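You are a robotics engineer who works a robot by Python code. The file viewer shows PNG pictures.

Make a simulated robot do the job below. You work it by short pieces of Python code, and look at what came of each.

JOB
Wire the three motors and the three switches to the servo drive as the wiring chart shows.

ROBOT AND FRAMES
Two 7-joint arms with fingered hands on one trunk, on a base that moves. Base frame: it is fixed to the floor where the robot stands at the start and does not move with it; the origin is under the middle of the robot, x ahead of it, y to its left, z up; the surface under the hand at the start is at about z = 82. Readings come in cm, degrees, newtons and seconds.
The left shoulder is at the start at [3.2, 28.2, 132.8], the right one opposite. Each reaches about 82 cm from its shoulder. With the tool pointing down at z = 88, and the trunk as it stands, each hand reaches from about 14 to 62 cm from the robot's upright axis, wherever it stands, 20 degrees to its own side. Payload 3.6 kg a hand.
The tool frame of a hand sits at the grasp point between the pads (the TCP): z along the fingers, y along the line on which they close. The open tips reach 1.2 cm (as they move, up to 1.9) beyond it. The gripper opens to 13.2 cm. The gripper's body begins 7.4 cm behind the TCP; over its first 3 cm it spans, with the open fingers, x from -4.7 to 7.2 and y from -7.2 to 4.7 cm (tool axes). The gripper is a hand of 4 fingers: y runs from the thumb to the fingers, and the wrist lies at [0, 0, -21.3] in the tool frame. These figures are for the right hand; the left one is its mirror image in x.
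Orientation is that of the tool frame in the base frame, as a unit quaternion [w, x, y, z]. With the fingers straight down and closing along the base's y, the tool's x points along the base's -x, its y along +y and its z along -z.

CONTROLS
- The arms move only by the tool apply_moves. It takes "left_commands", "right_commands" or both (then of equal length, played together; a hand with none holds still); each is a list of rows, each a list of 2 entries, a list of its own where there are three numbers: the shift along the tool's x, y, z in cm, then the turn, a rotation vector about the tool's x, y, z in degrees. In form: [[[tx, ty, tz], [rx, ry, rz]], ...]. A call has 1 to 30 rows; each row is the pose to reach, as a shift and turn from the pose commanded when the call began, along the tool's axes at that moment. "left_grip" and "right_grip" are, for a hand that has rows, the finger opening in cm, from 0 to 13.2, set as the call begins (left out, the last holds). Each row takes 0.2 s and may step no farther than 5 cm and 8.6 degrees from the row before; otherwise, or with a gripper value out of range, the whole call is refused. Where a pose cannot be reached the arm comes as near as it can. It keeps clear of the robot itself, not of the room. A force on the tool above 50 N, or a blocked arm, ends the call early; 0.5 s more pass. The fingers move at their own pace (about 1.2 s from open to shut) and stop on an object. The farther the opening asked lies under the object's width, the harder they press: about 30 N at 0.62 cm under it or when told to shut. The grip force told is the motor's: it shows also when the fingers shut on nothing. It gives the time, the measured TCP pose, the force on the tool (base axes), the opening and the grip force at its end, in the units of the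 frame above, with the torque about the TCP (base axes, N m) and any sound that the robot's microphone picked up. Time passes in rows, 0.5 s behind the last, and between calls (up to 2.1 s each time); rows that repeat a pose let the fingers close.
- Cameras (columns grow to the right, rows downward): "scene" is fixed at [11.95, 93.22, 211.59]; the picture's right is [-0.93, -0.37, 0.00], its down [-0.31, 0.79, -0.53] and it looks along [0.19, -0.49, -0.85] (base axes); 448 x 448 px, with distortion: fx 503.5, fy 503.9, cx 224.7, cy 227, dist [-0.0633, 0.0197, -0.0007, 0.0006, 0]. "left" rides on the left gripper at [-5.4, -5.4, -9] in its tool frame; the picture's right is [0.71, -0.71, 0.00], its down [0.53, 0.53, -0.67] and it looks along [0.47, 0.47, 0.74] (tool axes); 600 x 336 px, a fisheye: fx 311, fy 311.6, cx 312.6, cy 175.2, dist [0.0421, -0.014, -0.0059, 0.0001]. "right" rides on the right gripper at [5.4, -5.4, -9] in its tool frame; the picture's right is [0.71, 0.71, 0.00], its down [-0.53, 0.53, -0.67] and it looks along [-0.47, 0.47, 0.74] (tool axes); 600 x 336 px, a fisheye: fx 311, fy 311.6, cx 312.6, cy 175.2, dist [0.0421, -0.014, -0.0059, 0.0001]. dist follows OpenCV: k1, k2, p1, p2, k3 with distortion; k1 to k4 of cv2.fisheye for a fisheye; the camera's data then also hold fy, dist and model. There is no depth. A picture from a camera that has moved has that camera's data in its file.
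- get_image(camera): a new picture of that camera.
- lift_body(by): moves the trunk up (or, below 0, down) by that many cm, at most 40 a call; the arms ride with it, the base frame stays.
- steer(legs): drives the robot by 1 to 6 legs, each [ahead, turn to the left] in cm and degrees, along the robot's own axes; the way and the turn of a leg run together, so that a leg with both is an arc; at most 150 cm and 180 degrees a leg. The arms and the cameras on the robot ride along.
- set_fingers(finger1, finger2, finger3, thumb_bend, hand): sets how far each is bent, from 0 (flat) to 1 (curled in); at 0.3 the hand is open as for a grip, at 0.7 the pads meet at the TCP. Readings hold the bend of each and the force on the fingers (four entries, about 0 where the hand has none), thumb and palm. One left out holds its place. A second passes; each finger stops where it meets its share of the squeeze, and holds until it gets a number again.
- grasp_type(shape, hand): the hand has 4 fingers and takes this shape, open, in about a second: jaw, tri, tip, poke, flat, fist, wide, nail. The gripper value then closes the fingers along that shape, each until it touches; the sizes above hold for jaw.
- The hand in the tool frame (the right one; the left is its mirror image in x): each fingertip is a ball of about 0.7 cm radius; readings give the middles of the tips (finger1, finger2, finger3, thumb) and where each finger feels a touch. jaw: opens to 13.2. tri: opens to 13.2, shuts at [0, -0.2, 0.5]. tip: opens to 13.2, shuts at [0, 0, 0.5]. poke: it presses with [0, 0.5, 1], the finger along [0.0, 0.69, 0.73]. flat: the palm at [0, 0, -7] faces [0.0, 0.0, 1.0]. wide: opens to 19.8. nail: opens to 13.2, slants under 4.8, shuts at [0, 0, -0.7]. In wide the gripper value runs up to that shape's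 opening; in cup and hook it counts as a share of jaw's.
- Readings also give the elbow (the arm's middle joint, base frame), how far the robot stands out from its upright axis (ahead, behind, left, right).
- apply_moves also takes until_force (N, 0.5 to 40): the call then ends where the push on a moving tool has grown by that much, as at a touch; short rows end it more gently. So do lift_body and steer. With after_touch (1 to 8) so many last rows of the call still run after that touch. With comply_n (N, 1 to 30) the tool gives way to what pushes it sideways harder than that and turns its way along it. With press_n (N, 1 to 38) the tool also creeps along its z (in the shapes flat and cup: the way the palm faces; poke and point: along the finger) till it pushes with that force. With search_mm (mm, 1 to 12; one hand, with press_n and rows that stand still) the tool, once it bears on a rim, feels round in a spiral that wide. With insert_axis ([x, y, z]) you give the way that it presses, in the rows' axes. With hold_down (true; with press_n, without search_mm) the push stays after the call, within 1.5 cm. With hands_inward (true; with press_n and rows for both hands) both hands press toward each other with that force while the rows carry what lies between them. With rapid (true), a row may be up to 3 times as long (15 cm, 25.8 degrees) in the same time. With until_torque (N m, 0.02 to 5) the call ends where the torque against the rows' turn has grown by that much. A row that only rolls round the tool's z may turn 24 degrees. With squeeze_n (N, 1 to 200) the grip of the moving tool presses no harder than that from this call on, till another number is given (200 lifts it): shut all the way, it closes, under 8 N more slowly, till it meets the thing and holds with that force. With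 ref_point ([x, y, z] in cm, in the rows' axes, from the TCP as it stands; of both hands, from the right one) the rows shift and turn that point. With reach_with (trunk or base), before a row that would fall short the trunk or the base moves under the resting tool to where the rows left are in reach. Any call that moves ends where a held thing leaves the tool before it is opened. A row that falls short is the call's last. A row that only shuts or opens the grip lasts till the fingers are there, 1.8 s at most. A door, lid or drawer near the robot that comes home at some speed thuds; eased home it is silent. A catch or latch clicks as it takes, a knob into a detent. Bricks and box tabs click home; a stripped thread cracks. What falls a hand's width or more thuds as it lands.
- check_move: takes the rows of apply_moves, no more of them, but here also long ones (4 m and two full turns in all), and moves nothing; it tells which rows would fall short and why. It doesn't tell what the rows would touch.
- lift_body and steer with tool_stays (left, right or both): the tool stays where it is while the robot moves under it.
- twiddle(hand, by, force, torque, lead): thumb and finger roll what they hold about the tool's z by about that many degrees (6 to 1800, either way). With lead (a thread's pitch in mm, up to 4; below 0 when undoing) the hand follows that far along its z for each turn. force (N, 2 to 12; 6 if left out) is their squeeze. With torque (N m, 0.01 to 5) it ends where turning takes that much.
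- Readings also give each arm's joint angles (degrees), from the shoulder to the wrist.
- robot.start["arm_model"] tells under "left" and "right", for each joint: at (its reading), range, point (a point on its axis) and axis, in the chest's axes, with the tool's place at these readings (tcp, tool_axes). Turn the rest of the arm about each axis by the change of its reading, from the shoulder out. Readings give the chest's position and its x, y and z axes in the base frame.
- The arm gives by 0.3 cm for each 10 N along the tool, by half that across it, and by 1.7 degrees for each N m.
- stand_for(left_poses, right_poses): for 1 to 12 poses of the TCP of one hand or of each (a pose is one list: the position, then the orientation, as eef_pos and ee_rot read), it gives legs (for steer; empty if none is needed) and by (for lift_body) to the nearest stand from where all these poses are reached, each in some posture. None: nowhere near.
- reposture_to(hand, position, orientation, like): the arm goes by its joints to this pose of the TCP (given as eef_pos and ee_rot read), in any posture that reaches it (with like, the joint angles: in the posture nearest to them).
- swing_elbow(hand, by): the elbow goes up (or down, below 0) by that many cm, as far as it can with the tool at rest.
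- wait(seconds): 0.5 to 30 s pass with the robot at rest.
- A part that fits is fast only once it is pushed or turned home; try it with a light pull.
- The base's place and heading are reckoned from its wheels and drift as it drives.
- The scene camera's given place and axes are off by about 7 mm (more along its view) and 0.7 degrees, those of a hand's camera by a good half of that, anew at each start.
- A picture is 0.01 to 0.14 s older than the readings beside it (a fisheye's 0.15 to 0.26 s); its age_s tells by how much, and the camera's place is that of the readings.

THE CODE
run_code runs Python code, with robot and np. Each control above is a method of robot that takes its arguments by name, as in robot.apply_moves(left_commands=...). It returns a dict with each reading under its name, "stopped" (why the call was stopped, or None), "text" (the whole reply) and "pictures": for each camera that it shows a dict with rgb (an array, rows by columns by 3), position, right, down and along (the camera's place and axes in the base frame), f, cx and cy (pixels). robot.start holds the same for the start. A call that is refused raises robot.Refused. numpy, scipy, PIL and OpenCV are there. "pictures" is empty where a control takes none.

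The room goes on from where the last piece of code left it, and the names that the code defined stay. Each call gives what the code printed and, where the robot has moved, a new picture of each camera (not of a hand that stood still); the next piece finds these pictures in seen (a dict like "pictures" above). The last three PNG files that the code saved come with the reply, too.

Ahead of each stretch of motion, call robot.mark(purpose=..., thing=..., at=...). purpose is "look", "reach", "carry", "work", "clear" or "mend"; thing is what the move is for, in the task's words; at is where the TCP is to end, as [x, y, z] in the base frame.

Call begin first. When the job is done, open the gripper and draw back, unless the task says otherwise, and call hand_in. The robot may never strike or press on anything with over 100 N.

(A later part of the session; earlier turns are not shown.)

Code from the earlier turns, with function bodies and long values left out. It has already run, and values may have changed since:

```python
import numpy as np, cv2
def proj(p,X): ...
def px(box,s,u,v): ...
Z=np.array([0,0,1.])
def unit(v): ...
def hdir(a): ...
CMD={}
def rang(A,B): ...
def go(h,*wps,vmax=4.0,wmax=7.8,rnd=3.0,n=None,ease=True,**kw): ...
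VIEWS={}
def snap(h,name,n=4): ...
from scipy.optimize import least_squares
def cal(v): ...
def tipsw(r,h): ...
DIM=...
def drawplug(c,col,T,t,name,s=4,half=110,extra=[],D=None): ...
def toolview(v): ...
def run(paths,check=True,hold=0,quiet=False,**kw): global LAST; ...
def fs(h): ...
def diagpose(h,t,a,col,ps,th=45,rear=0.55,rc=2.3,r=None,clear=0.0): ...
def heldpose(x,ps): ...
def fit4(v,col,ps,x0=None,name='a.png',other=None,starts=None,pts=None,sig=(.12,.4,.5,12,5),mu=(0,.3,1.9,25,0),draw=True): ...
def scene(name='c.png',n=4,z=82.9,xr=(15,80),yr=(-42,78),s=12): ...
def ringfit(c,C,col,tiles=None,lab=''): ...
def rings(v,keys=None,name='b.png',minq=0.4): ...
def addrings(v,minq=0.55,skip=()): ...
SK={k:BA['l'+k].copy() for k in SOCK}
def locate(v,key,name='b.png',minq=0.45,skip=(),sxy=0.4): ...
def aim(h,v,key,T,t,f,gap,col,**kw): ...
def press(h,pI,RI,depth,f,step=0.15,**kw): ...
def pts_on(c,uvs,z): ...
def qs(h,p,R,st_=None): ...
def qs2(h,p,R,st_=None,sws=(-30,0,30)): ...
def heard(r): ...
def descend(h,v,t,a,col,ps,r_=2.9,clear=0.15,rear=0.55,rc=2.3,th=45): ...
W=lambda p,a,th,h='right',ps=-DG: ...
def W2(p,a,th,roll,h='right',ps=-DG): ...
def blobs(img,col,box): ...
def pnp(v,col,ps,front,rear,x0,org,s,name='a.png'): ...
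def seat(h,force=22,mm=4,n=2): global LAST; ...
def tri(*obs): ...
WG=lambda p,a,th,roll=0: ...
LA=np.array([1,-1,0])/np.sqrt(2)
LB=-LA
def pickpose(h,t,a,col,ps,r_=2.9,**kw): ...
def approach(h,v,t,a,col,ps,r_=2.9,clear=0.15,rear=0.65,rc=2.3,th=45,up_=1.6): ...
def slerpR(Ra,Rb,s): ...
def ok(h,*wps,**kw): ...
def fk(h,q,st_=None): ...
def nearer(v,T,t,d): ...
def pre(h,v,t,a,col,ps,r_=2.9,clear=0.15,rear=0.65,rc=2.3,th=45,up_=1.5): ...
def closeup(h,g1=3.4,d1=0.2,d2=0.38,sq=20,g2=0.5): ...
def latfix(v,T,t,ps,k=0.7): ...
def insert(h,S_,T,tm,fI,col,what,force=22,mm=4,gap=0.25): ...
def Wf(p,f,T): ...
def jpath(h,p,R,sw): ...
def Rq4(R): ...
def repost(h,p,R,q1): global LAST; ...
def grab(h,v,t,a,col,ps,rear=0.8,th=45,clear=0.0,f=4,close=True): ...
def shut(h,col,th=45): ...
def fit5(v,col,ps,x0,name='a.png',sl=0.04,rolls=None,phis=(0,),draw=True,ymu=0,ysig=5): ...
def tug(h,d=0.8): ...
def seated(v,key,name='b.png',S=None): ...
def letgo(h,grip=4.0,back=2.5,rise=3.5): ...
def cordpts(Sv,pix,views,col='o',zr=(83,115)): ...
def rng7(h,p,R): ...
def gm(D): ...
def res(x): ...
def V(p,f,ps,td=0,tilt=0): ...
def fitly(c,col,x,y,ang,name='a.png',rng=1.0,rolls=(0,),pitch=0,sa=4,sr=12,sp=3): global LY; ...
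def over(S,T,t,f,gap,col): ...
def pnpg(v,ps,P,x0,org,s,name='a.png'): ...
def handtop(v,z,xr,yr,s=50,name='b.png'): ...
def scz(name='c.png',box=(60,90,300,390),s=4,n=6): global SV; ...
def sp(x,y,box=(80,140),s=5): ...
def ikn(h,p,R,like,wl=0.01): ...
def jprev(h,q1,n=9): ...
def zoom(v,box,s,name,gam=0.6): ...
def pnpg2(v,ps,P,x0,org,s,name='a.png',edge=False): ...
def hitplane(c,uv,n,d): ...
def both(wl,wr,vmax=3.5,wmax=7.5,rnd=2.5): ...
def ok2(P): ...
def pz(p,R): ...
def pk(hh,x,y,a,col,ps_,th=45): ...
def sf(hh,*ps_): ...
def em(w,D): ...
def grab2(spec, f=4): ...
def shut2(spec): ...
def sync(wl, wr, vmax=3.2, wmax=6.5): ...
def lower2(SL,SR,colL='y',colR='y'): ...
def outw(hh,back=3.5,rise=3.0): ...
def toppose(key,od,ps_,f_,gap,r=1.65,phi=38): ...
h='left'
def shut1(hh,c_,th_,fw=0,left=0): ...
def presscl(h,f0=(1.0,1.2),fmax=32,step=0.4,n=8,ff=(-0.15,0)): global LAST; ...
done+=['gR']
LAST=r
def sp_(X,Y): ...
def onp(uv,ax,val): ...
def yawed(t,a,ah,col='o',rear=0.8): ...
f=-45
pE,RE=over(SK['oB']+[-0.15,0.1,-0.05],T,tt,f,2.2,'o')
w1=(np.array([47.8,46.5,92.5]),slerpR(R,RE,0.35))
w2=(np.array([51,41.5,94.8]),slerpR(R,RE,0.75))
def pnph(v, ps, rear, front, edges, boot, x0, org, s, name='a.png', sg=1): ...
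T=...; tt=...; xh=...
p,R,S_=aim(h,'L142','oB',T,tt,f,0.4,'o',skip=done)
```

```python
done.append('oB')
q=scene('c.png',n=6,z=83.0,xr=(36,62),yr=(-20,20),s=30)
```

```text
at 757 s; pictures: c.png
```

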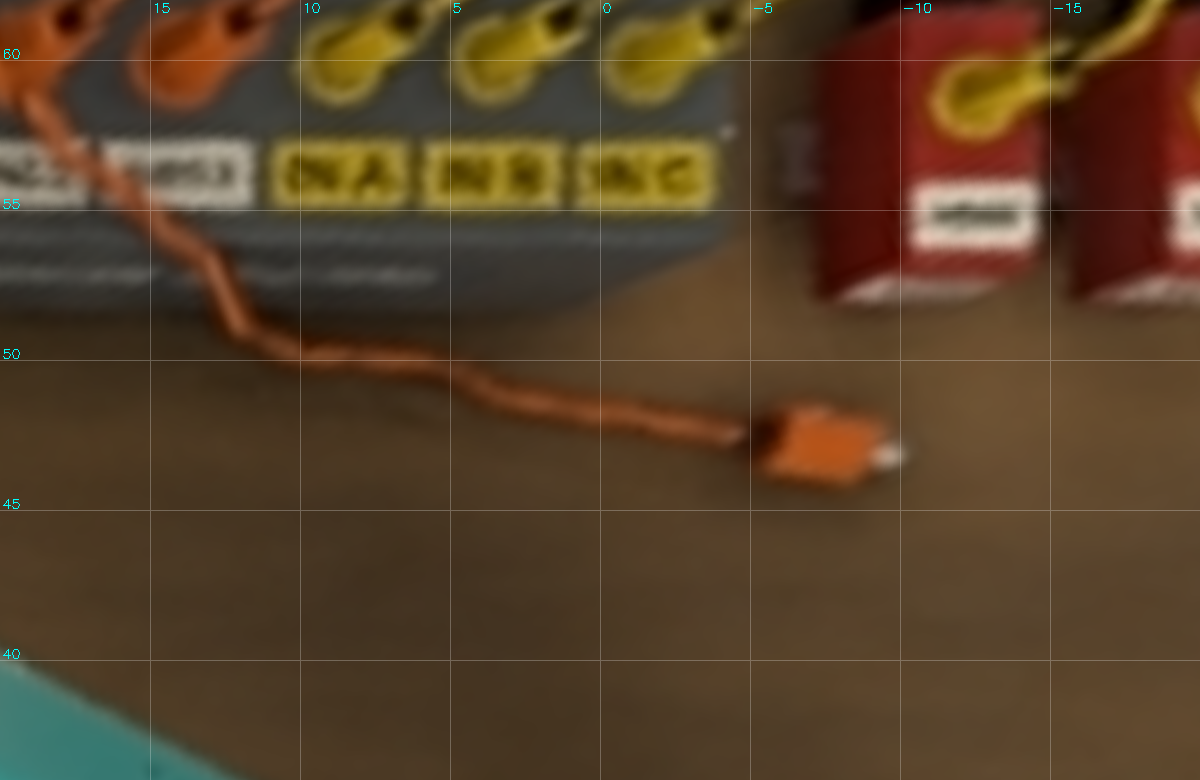

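```python
tO=np.array([47.1,-7.3,83.0])+1.5*hdir(-97.5); ah=-93
tc,Rk=diagpose(h,yawed(tO,-97.5,ah),ah,'o',LB,r=2.9,clear=0.1,rc=2.3,rear=0.8); hov=tc-4.5*Rk[:,2]+[-0.4,0,0.8]
p,R=CMD[h]; fd=hdir(f)
ex=[(p+[0,0,1.5]-0.7*fd,R),(p+[0,0,4.2]-4*fd,R)]
wps=[(np.array([46,38,96.5]),slerpR(R,Rk,0.25)),(np.array([42.5,16,95.0]),slerpR(R,Rk,0.8)),(hov+[-1.2,3,1.8],Rk),(hov,Rk)]
print(hov,rang(R,Rk),ok(h,*ex,*wps),rng7(h,tc,Rk))
robot.mark(purpose='clear',thing='orange plug in the BEND motor',at=ex[1][0].round(1).tolist())
run({h:[(p+[0,0,0.1],R),(p+[0,0,0.4],R)]},left_grip=4.1,quiet=True); fs(h)
```

```text
[46.92100843 -4.10232534 88.64553391] 43.21449351248052 every row is in reach d48 sw -40..60 j7 -131..16
t 759.3 bend [0.63, 0.63, 0.64, 0.58] ff [0.1, 0.1, 0.0, 0.0, 1.9, 0.0] tips [[-2.03, -0.01, 0.32], [0.0, 1.85, 0.3], [1.84, -0.05, 0.17], [0.03, -1.95, 0.23]] touch [None, None, None, [0.43, -2.01, 0.86]] F [0.4, 0.3, 1.7]
at 759 s; pictures: scene, left
```

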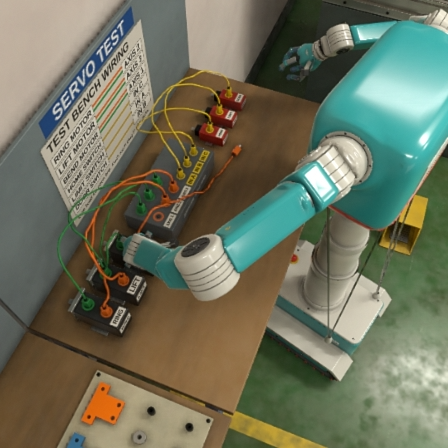

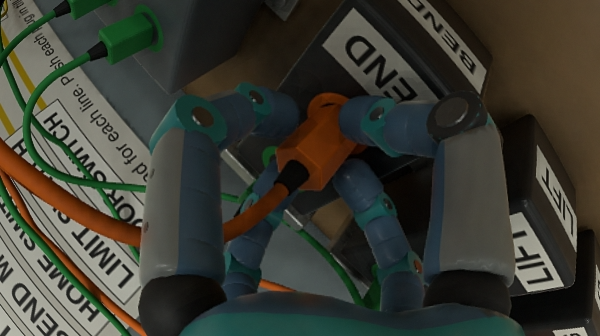

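```python
go(h,*ex,vmax=2.0,quiet=True,left_grip=4.3); fs(h)
snap(h,'L143',2)
robot.mark(purpose='reach',thing='free plug of the BEND orange lead',at=tc.round(1).tolist())
r=go(h,*wps,hold=1)
snap(h,'L144',3)
zoom('L143',(150,0,450,200),4,'b.png')
t,a=fitly(cal('L144'),'o',47.1,-7.3,-97.5,'a.png',rng=1.5,sa=6)
scz('c.png',box=(40,110,280,350),s=4)
```

```text
t 760.7 bend [0.57, 0.57, 0.57, 0.57] ff [0.0, 0.0, 0.1, 0.0, 0.0, 0.1] tips [[-2.78, 0.04, 0.5], [0.02, 2.73, 0.54], [2.81, -0.03, 0.49], [0.07, -2.9, 0.66]] touch None F [1.0, 0.5, 0.6]
left at [46.71 -4.13 88.65] err [-0.21 -0.03  0.  ] ang 0.15 F [-0.1, 0.3, 0.7] elbow [40.93, 37.79, 112.36] q [43.8, 42.6, -71.5, 99.5, 71.5, -32.7, 23.3]
plug centre [47.49 -7.19] z 83.01 ang -97.7 roll -2 pitch -0 score 267
at 764 s; pictures: scene, left, b.png, a.png, c.png
```

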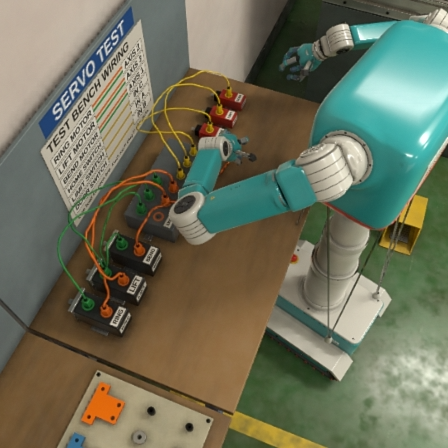

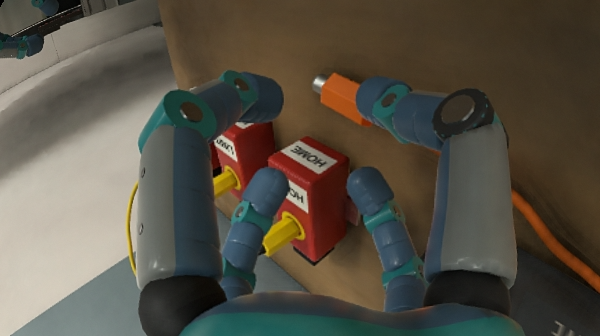

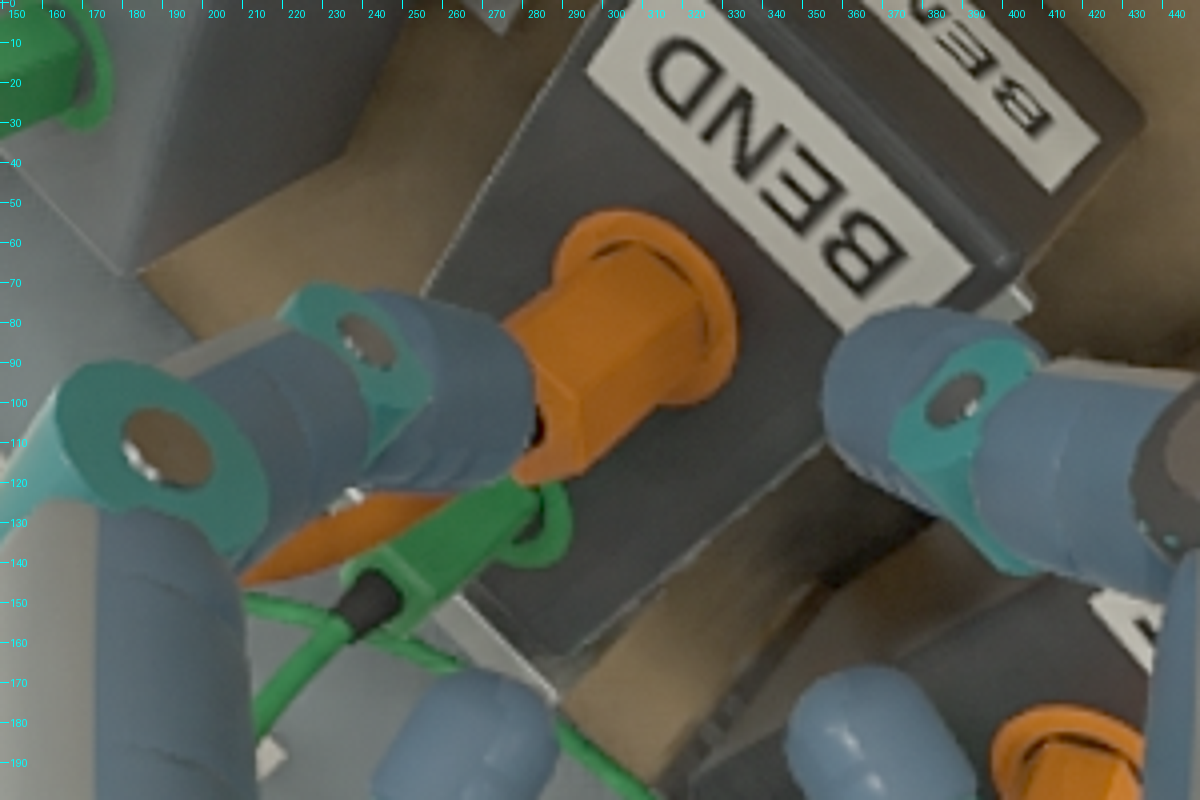

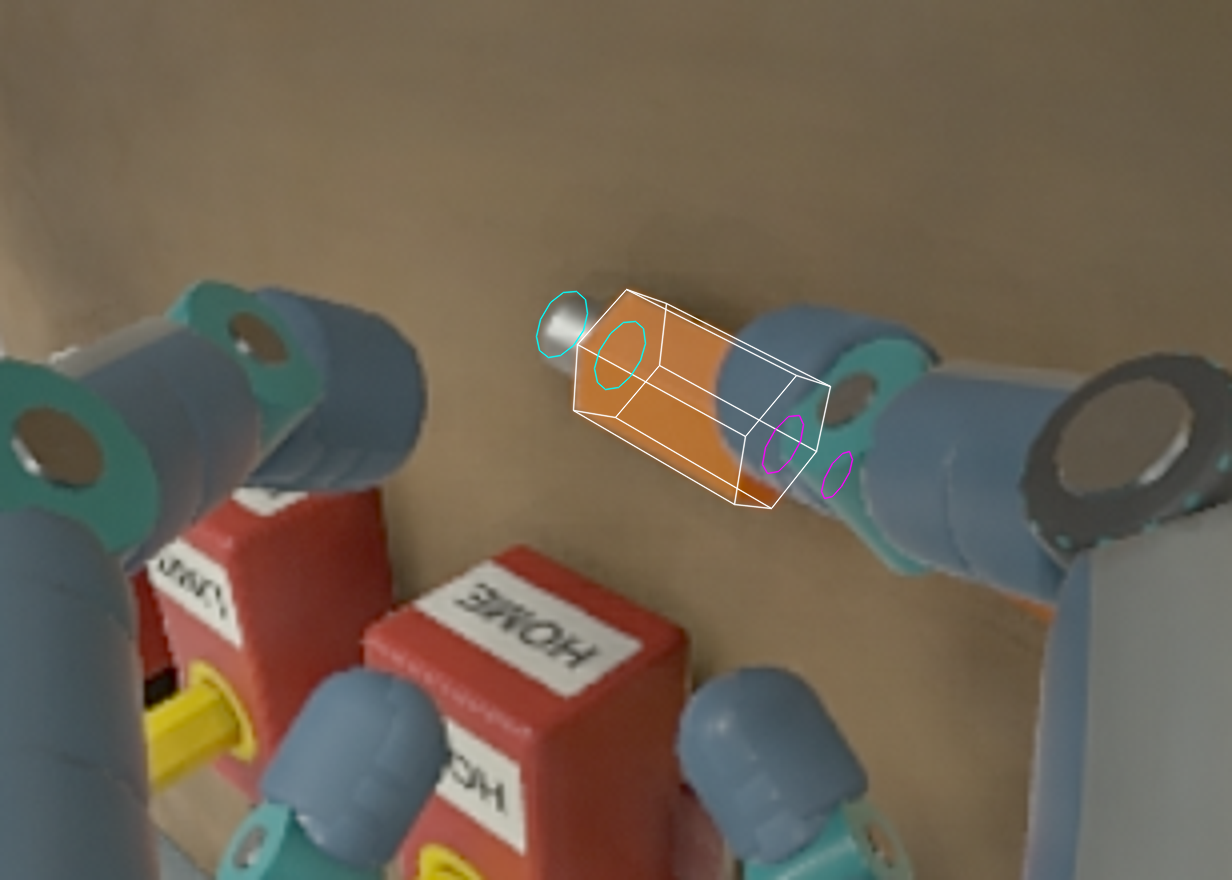

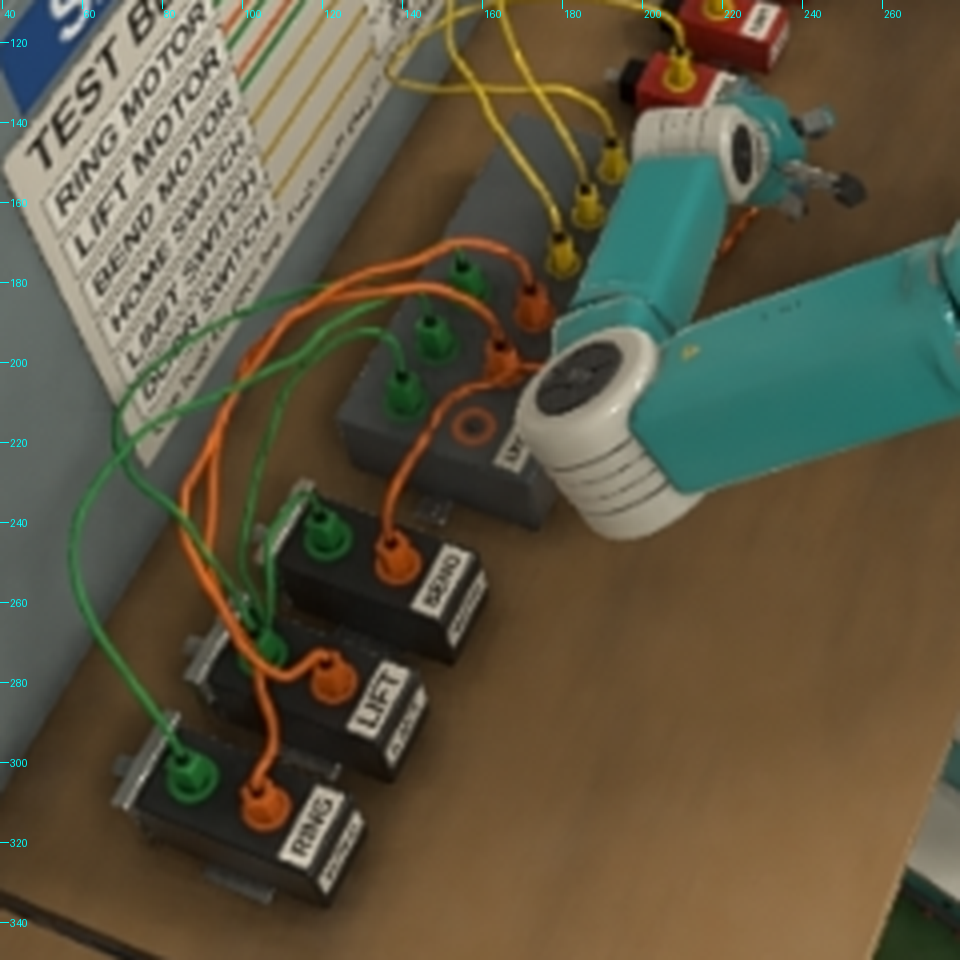

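```python
ah=-92.5
grab2({'left':('L144',yawed(t,a,ah),ah,'o',LB,45,np.zeros(3))})
```

```text
left tips z [85.63 85.54 82.8  82.88] F [-0.5, -0.2, 1.8] None
plug centre [47.45 -6.91] z 83.00 ang -96.1 roll -0 pitch -0 score 434
rear tips from rear end 0.96, plug left of middle by -0.11, heading off -3.6
at 766 s; pictures: scene, left, a.png
```

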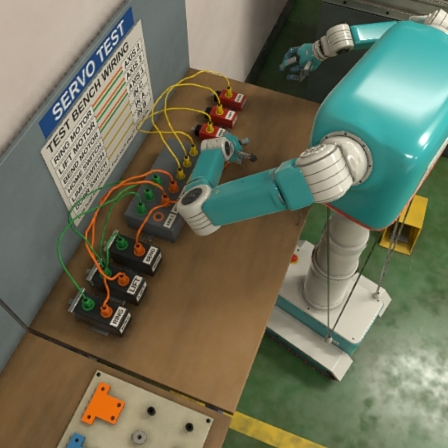

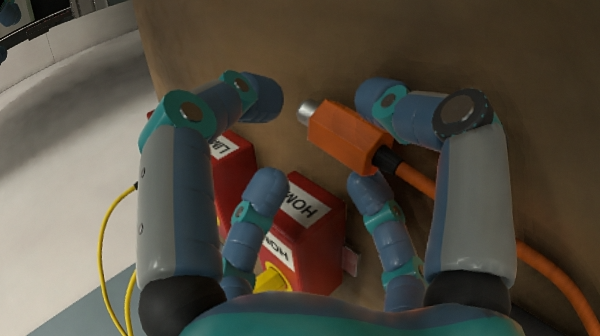

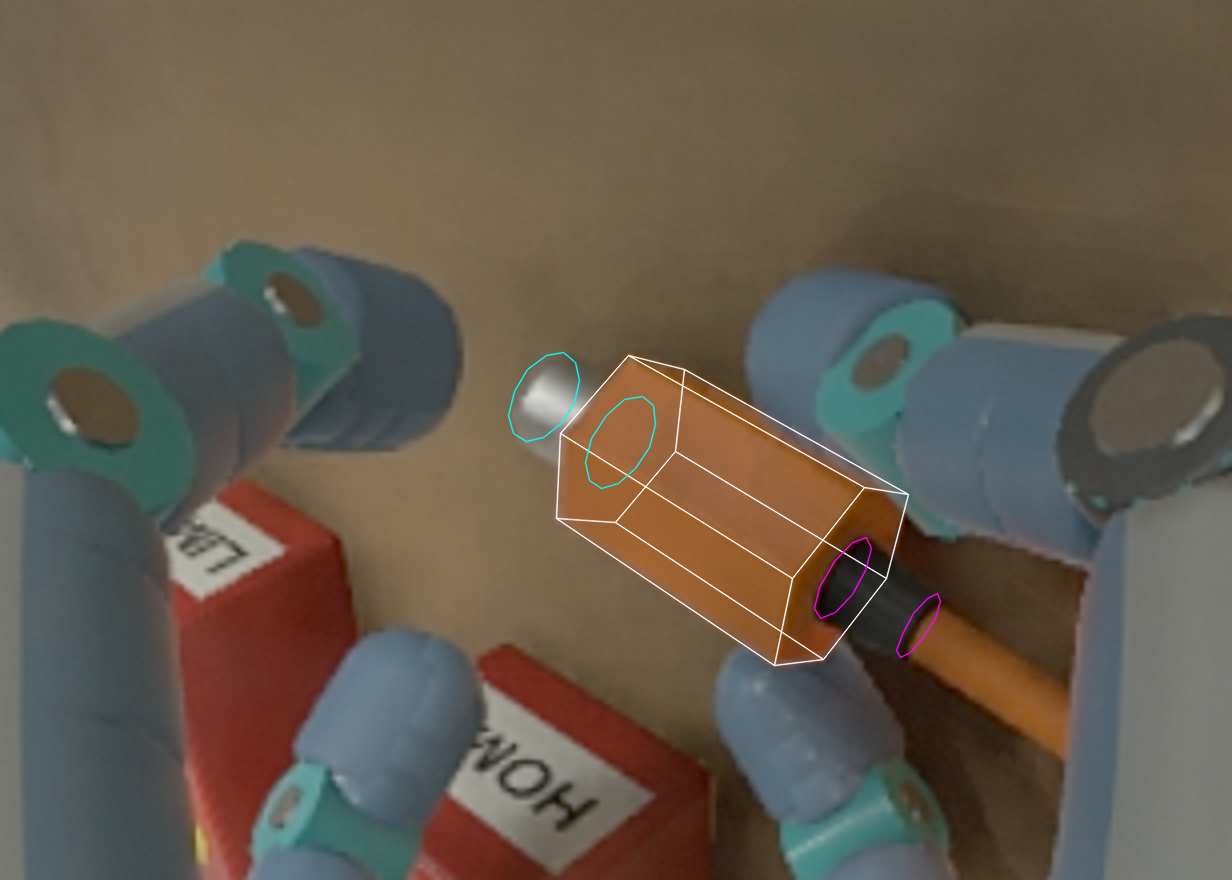

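```python
shut1(h,'o',45,-0.15,-0.08)
robot.mark(purpose='carry',thing='orange plug to AXIS 1',at=[57.5,28.3,93.9])
p,R=CMD[h]
r=go(h,(p+[-0.2,0.1,1.5],R),(p+[-1.8,1.0,5.0],R),vmax=1.6); fs(h)
snap(h,'L145',3)
T,tt,xh=fit5('L145','o',LB,[0,0.9,1.8,3.8,0,0],phis=(-8,0,8))
for f in (90,60,40,20,0,-20,-40):
    pE,RE=over(SK['o1']+[0.05,0.05,0],T,tt,f,2.0,'o'); print(f,pE.round(2),RE[:,2].round(2),'cam',(pE+RE@[-5.4,-5.4,-9]).round(1),'wrist',(pE+RE@[0,0,-21.3]).round(1),rng7(h,pE,RE))
```

```text
t 767.0 bend [0.7, 0.71, 0.66, 0.6] ff [3.6, 2.7, 7.1, 0.1, 7.6, 0.1] tips [[-1.23, -0.04, 0.01], [0.02, 1.06, -0.08], [1.59, -0.04, 0.23], [0.04, -1.91, 0.31]] touch [[-0.86, -0.15, 0.42], [-0.08, 0.58, 0.22], [1.2, -0.07, 0.1], [0.06, -1.46, 0.2]] F [0.0, 0.2, 0.2]
t 768.4 bend [0.66, 0.67, 0.66, 0.62] ff [7.8, 8.0, 9.8, 0.0, 9.6, 0.0] tips [[-1.5, -0.03, 0.37], [-0.01, 1.4, 0.25], [1.62, -0.01, 0.24], [0.07, -1.68, 0.3]] touch [[-1.21, 0.22, 0.69], [-0.3, 1.05, 0.8], [1.14, -0.15, 0.23], [0.14, -1.29, 0.15]] F [0.1, -0.1, -0.8]
left at [45.9  -5.96 89.24] err [ 0.12 -0.05 -0.07] ang 0.06 F [0.3, 0.5, -0.1] elbow [41.03, 36.61, 111.66] q [44.3, 40.6, -71.2, 101.4, 65.4, -34.6, 30.5]
t 770.2 bend [0.66, 0.67, 0.66, 0.62] ff [7.9, 8.2, 10.1, 0.1, 10.4, 0.1] tips [[-1.5, -0.03, 0.37], [-0.01, 1.4, 0.25], [1.55, -0.01, 0.35], [0.07, -1.68, 0.3]] touch [[-1.19, 0.3, 0.68], [-0.2, 1.13, 0.78], [1.2, -0.18, 0.25], [0.07, -1.31, 0.17]] F [0.3, 0.5, -0.1]
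held: phi 36.1 yaw 0.7 roll 1 score 125 pinch lat -0.03 norm -0.83 behind front 2.36 tip [-1.16  1.1   2.71]
90 [57.89 27.87 94.06] [ 0.    0.59 -0.81] cam [ 50.3  22.4 101.2] wrist [ 57.9  15.3 111.3] d48 sw 0..60 j7 18..26
60 [57.74 27.91 94.06] [ 0.29  0.51 -0.81] cam [ 48.4  27.  101.2] wrist [ 51.5  17.  111.3] d42 sw -20..60 j7 -14..23
40 [57.65 27.97 94.06] [ 0.45  0.38 -0.81] cam [ 48.6  30.3 101.2] wrist [ 48.   19.9 111.3] d38 sw -40..60 j7 -48..20
20 [57.6  28.06 94.06] [ 0.55  0.2  -0.81] cam [ 49.9  33.4 101.2] wrist [ 45.8  23.8 111.3] d36 sw -40..50 j7 -68..6
0 [57.58 28.17 94.06] [ 0.59 -0.   -0.81] cam [ 52.1  35.8 101.2] wrist [ 45.   28.2 111.3] d35 sw -40..50 j7 -91..-7
-20 [57.59 28.27 94.06] [ 0.55 -0.2  -0.81] cam [ 55.1  37.3 101.2] wrist [ 45.8  32.6 111.3] d36 sw -40..50 j7 -118..-20
-40 [57.64 28.37 94.06] [ 0.45 -0.38 -0.81] cam [ 58.4  37.7 101.2] wrist [ 48.   36.4 111.3] d39 sw -40..50 j7 -146..-32
at 770 s; pictures: scene, left, a.png
```

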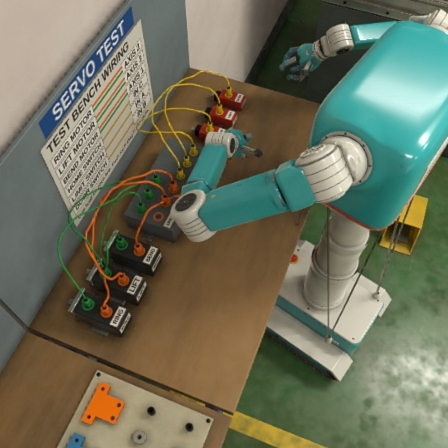

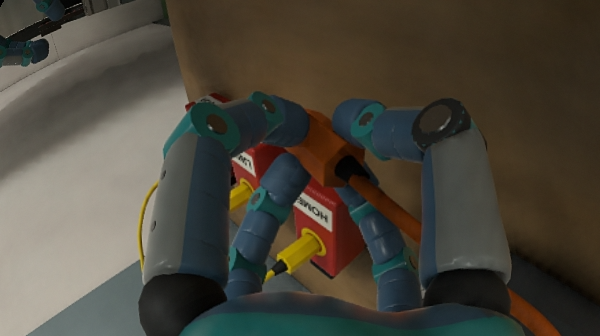

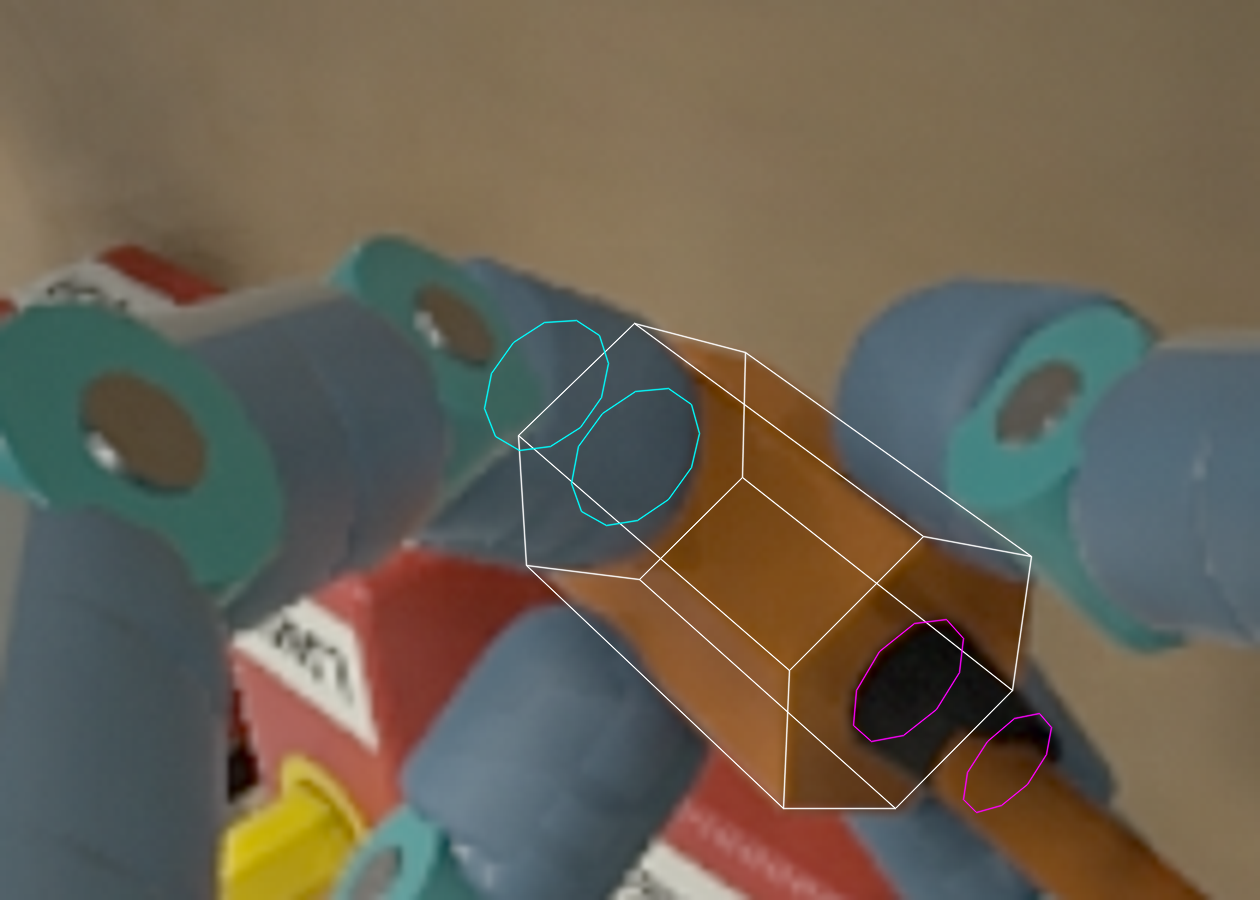

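```python
zoom('L145',(275,85,395,205),9,'a.png',gam=0.5)
```

```text
at 770 s; pictures: a.png
```

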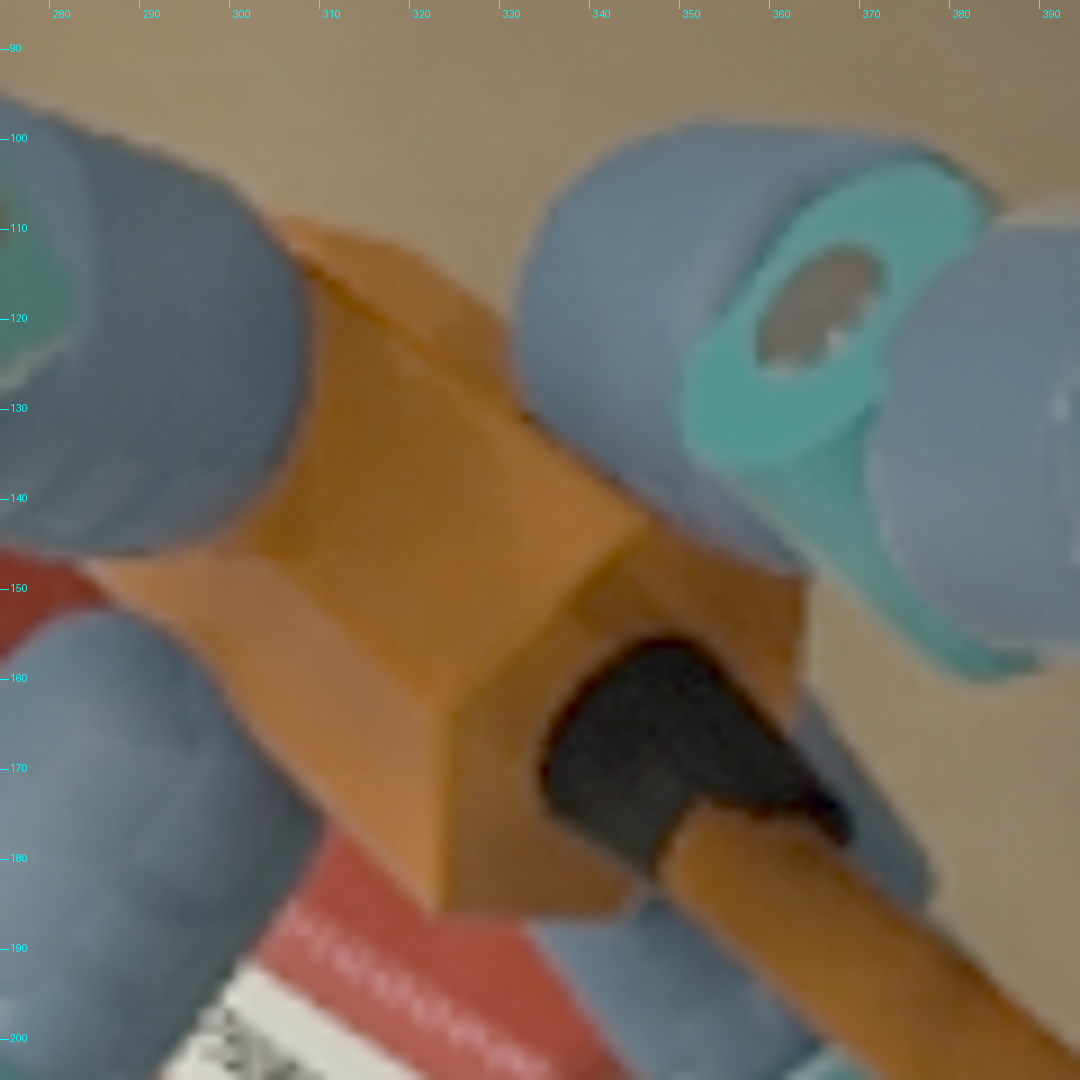

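```python
T,tt,xh=pnph('L145',LB,{1:(652,518),2:(452,710),3:(440,917),4:(620,917)},{0:(408,247)},[(1,(320,275)),(2,(255,560)),(3,(95,577)),(0,(495,315))],None,xh,(275,85),9)
f=15
pE,RE=over(SK['o1']+[0.05,0.05,0],T,tt,f,2.2,'o')
w1=V((41,6,96),62,LB,-110,15); w2=V((40,20,101),30,LB); w3=Wf((46.5,27,97.0),18,T)
print(pE,ok(h,w1,w2,w3,(pE,RE)))
scz('c.png',box=(40,110,280,350),s=4)
```

```text
res [-0.5 -0.5 -0.6  0.5  0.5  0.5  0.1  0.8 -0.6 -0.2 -0.5 -1.3  0.4 -0.3
 -1. ] phi 34.3 yaw -0.7 roll -0.4 tip [-0.96  1.1   2.78]
[57.50908301 28.15050836 94.24779256] every row is in reach
at 770 s; pictures: scene, a.png, c.png
```

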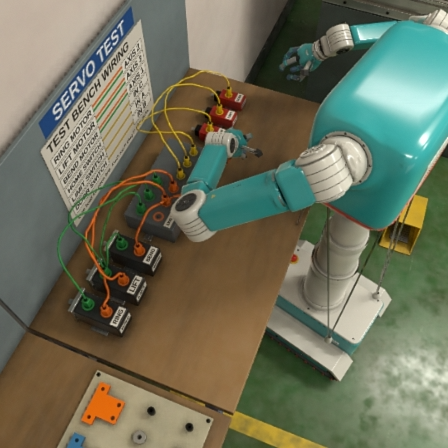

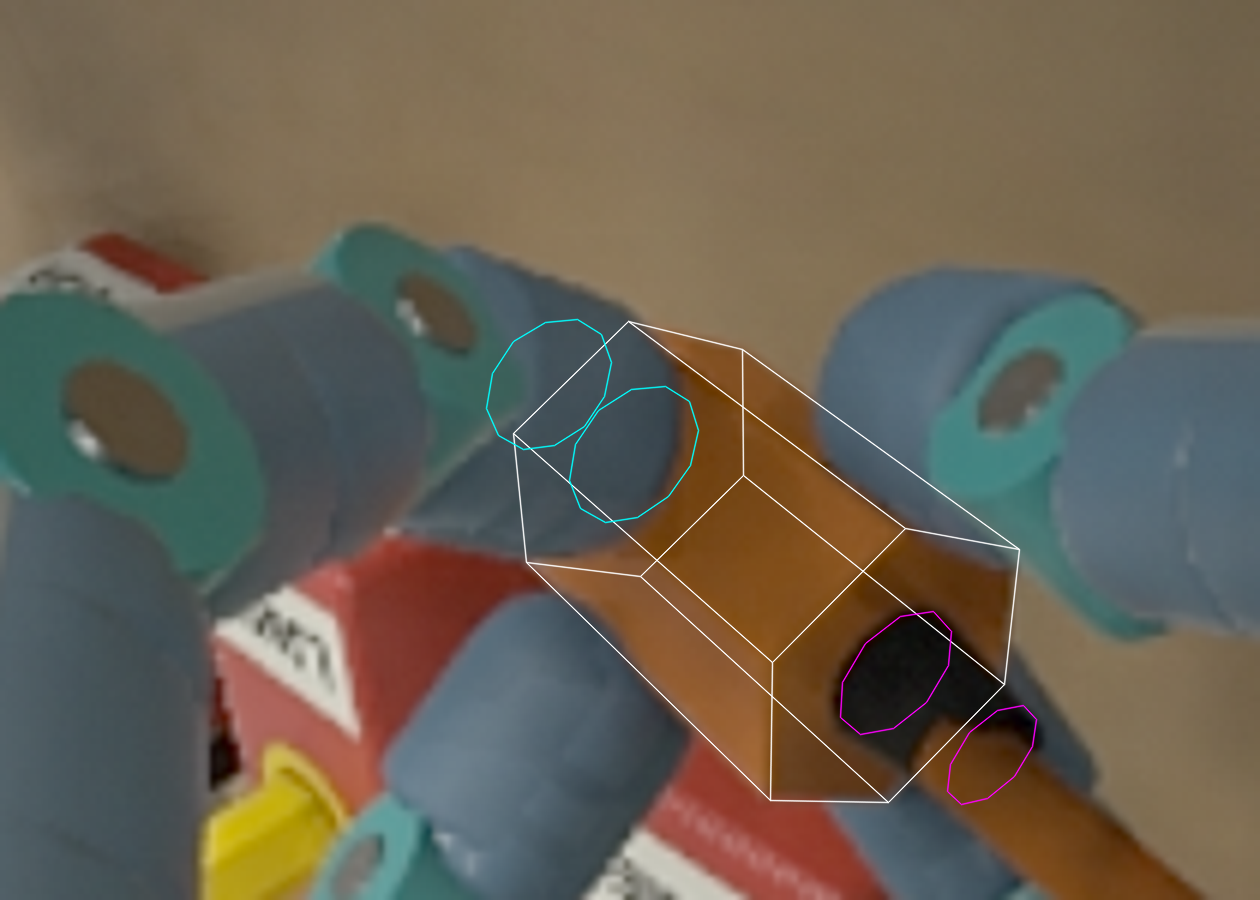

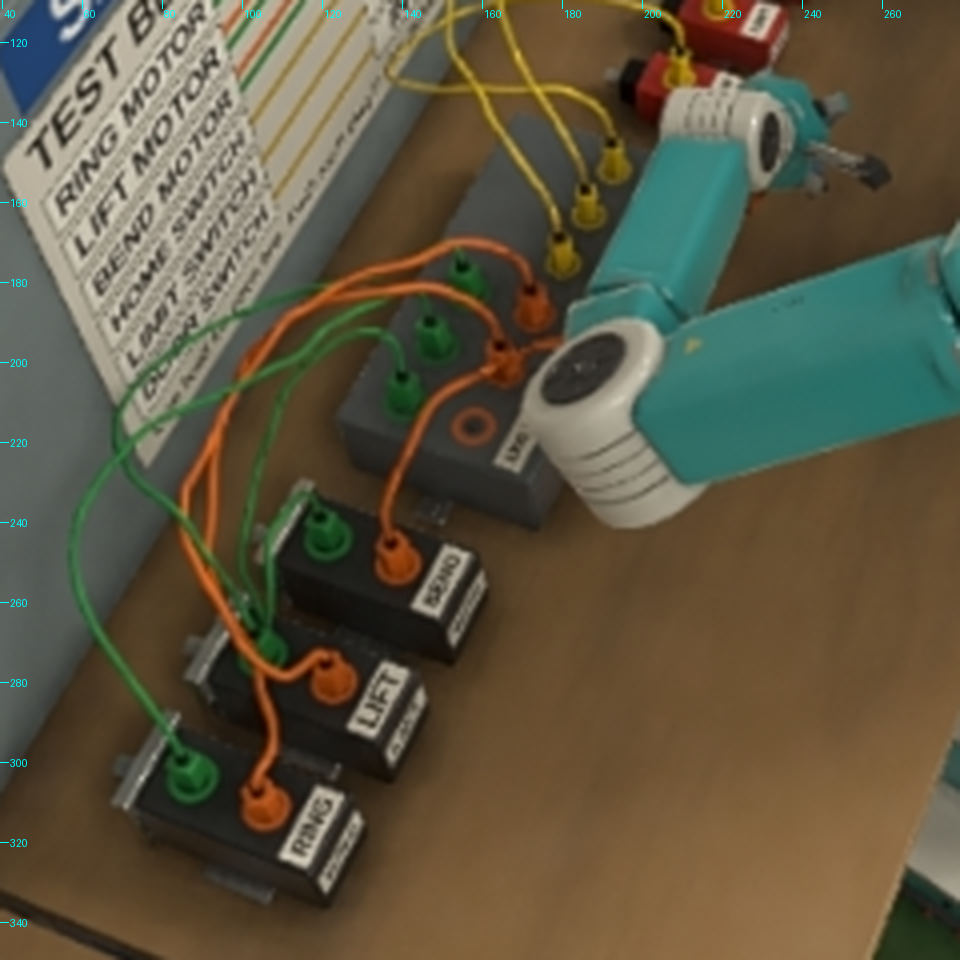

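```python
robot.mark(purpose='carry',thing='orange plug to AXIS 1',at=pE.round(1).tolist())
r=go(h,w1,w2,w3); fs(h)
snap(h,'L146',2)
scz('c.png',box=(40,110,280,350),s=4)
```

```text
left at [46.54 27.01 96.85] err [ 0.04  0.01 -0.15] ang 0.38 F [0.8, 0.5, 0.4] elbow [22.25, 47.12, 104.61] q [-1.1, 43.2, -22.0, 143.2, 7.3, -107.2, -65.1]
t 774.7 bend [0.67, 0.68, 0.66, 0.62] ff [8.4, 8.1, 9.6, 0.0, 9.5, 0.0] tips [[-1.4, -0.01, 0.3], [0.02, 1.37, 0.22], [1.55, -0.01, 0.35], [-0.02, -1.51, 0.33]] touch [[-1.18, 0.3, 0.52], [-0.15, 1.01, 0.53], [1.22, -0.13, 0.17], [0.08, -1.18, 0.22]] F [0.8, 0.5, 0.4]
at 775 s; pictures: scene, left, c.png
```

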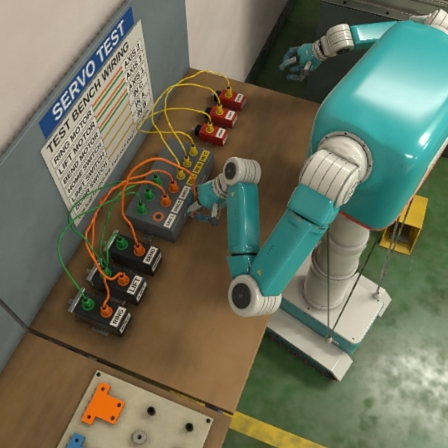

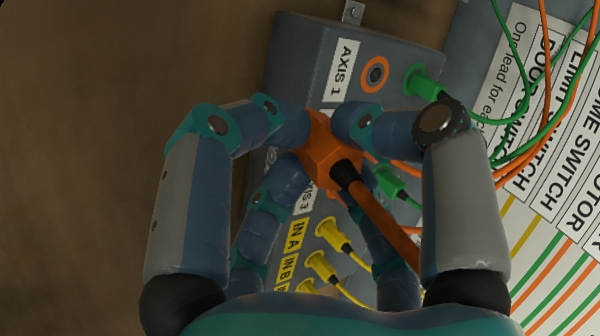

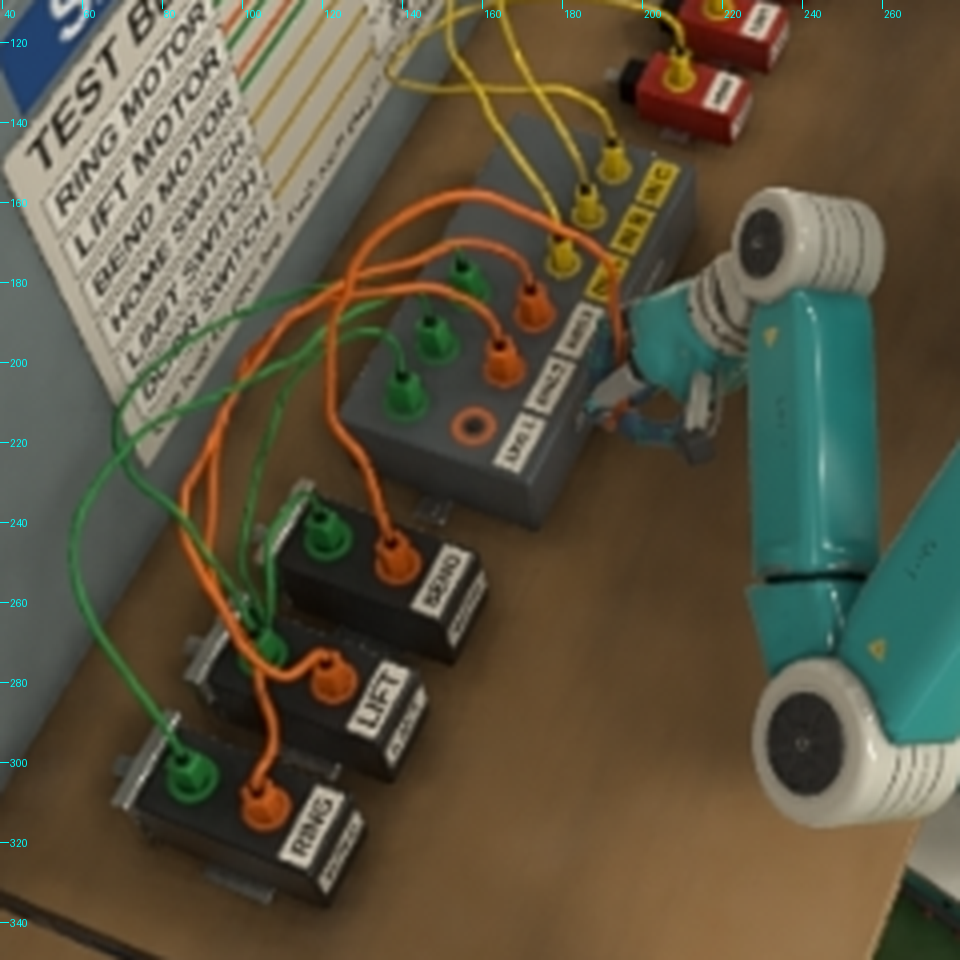

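```python
print(ok(h,(pE+[-4,-0.3,1.2],RE),(pE,RE)))
r=go(h,(pE+[-4,-0.3,1.2],RE),(pE,RE),hold=1,vmax=3); fs(h)
snap(h,'L147',3); zoom('L147',(275,85,395,205),9,'a.png',gam=0.5)
```

```text
every row is in reach
left at [57.75 28.03 94.2 ] err [ 0.24 -0.12 -0.05] ang 0.32 F [0.4, -0.4, 0.0] elbow [27.17, 45.87, 105.69] q [8.2, 44.1, -18.4, 120.7, 15.4, -91.4, -73.5]
t 777.2 bend [0.67, 0.68, 0.66, 0.62] ff [8.2, 8.5, 9.6, 0.0, 9.6, 0.0] tips [[-1.4, -0.01, 0.3], [0.02, 1.37, 0.22], [1.55, -0.01, 0.35], [-0.02, -1.51, 0.33]] touch [[-1.12, 0.21, 0.62], [-0.23, 1.06, 0.37], [1.19, -0.08, 0.25], [0.1, -1.2, 0.24]] F [0.4, -0.4, 0.0]
at 778 s; pictures: scene, left, a.png
```

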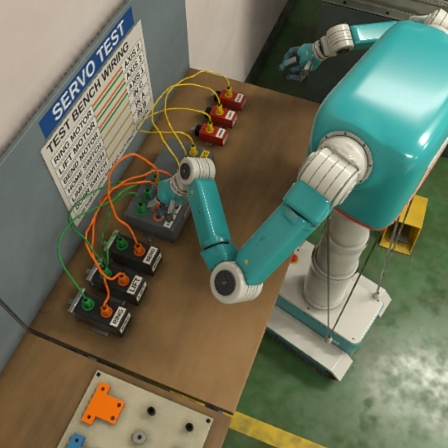

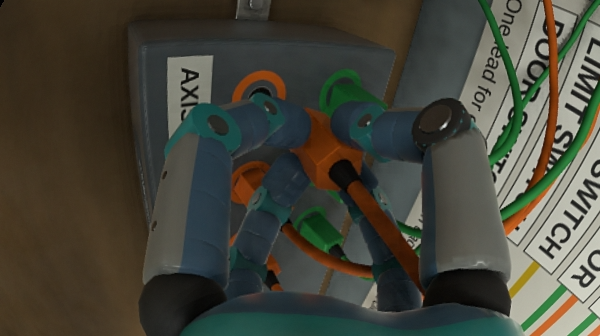

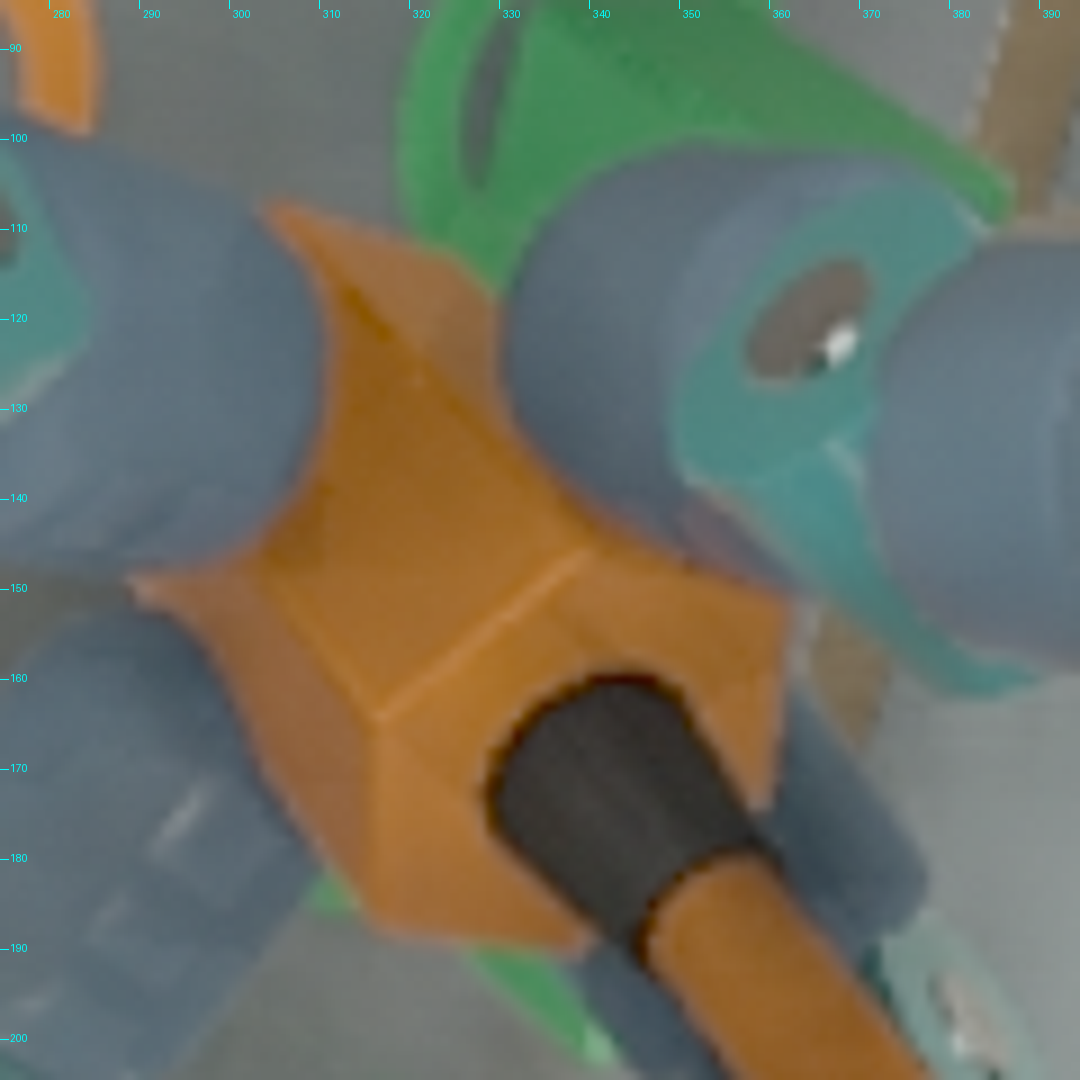

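```python
T,tt,xh=pnph('L147',LB,{0:(797,600),1:(592,550),2:(378,718),3:(374,932),4:(580,957)},{0:(450,256),1:(272,198)},[(1,(350,297)),(2,(265,570)),(3,(135,590)),(5,(770,800))][:3],(705,905),xh,(275,85),9)
p,R,S_=aim(h,'L147','o1',T,tt,f,0.4,'o',skip=done)
print(p,S_,CMD[h][0],rang(R,CMD[h][1]))
pI,RI=over(S_,T,tt,f,-1.2,'o'); print((pI+np.array(LAST[h+'_fingertips'])@RI.T).round(2))
```

```text
res [-0.3 -0.8  0.7 -0.7 -0.3  0.9  0.2  0.2 -0.7 -0.   0.4  0.  -0.1  0.2
 -1.1  0.9  0.3  0.2  0.2 -0.8] phi 25.9 yaw -0.7 roll -0.0 tip [-0.72  0.88  2.91]
o1 off [-0.09 -0.01  0.  ] r 1.505 1.024 q 0.50
shift [-0.05 -0.04 -0.08] cost 0.5
tip - socket [0.68 0.02 2.3 ] tilt 8.4 [8.2 1.7]
[57.34657232 28.18825515 92.40257209] [57.61245486 28.17256128 88.88823633] [57.58135811 28.11435585 94.23345479] 8.409914600215588
[[56.38 28.99 90.12]
 [56.83 27.06 90.18]
 [58.72 27.4  90.96]
 [58.16 29.49 90.98]]
at 778 s; pictures: a.png, b.png
```

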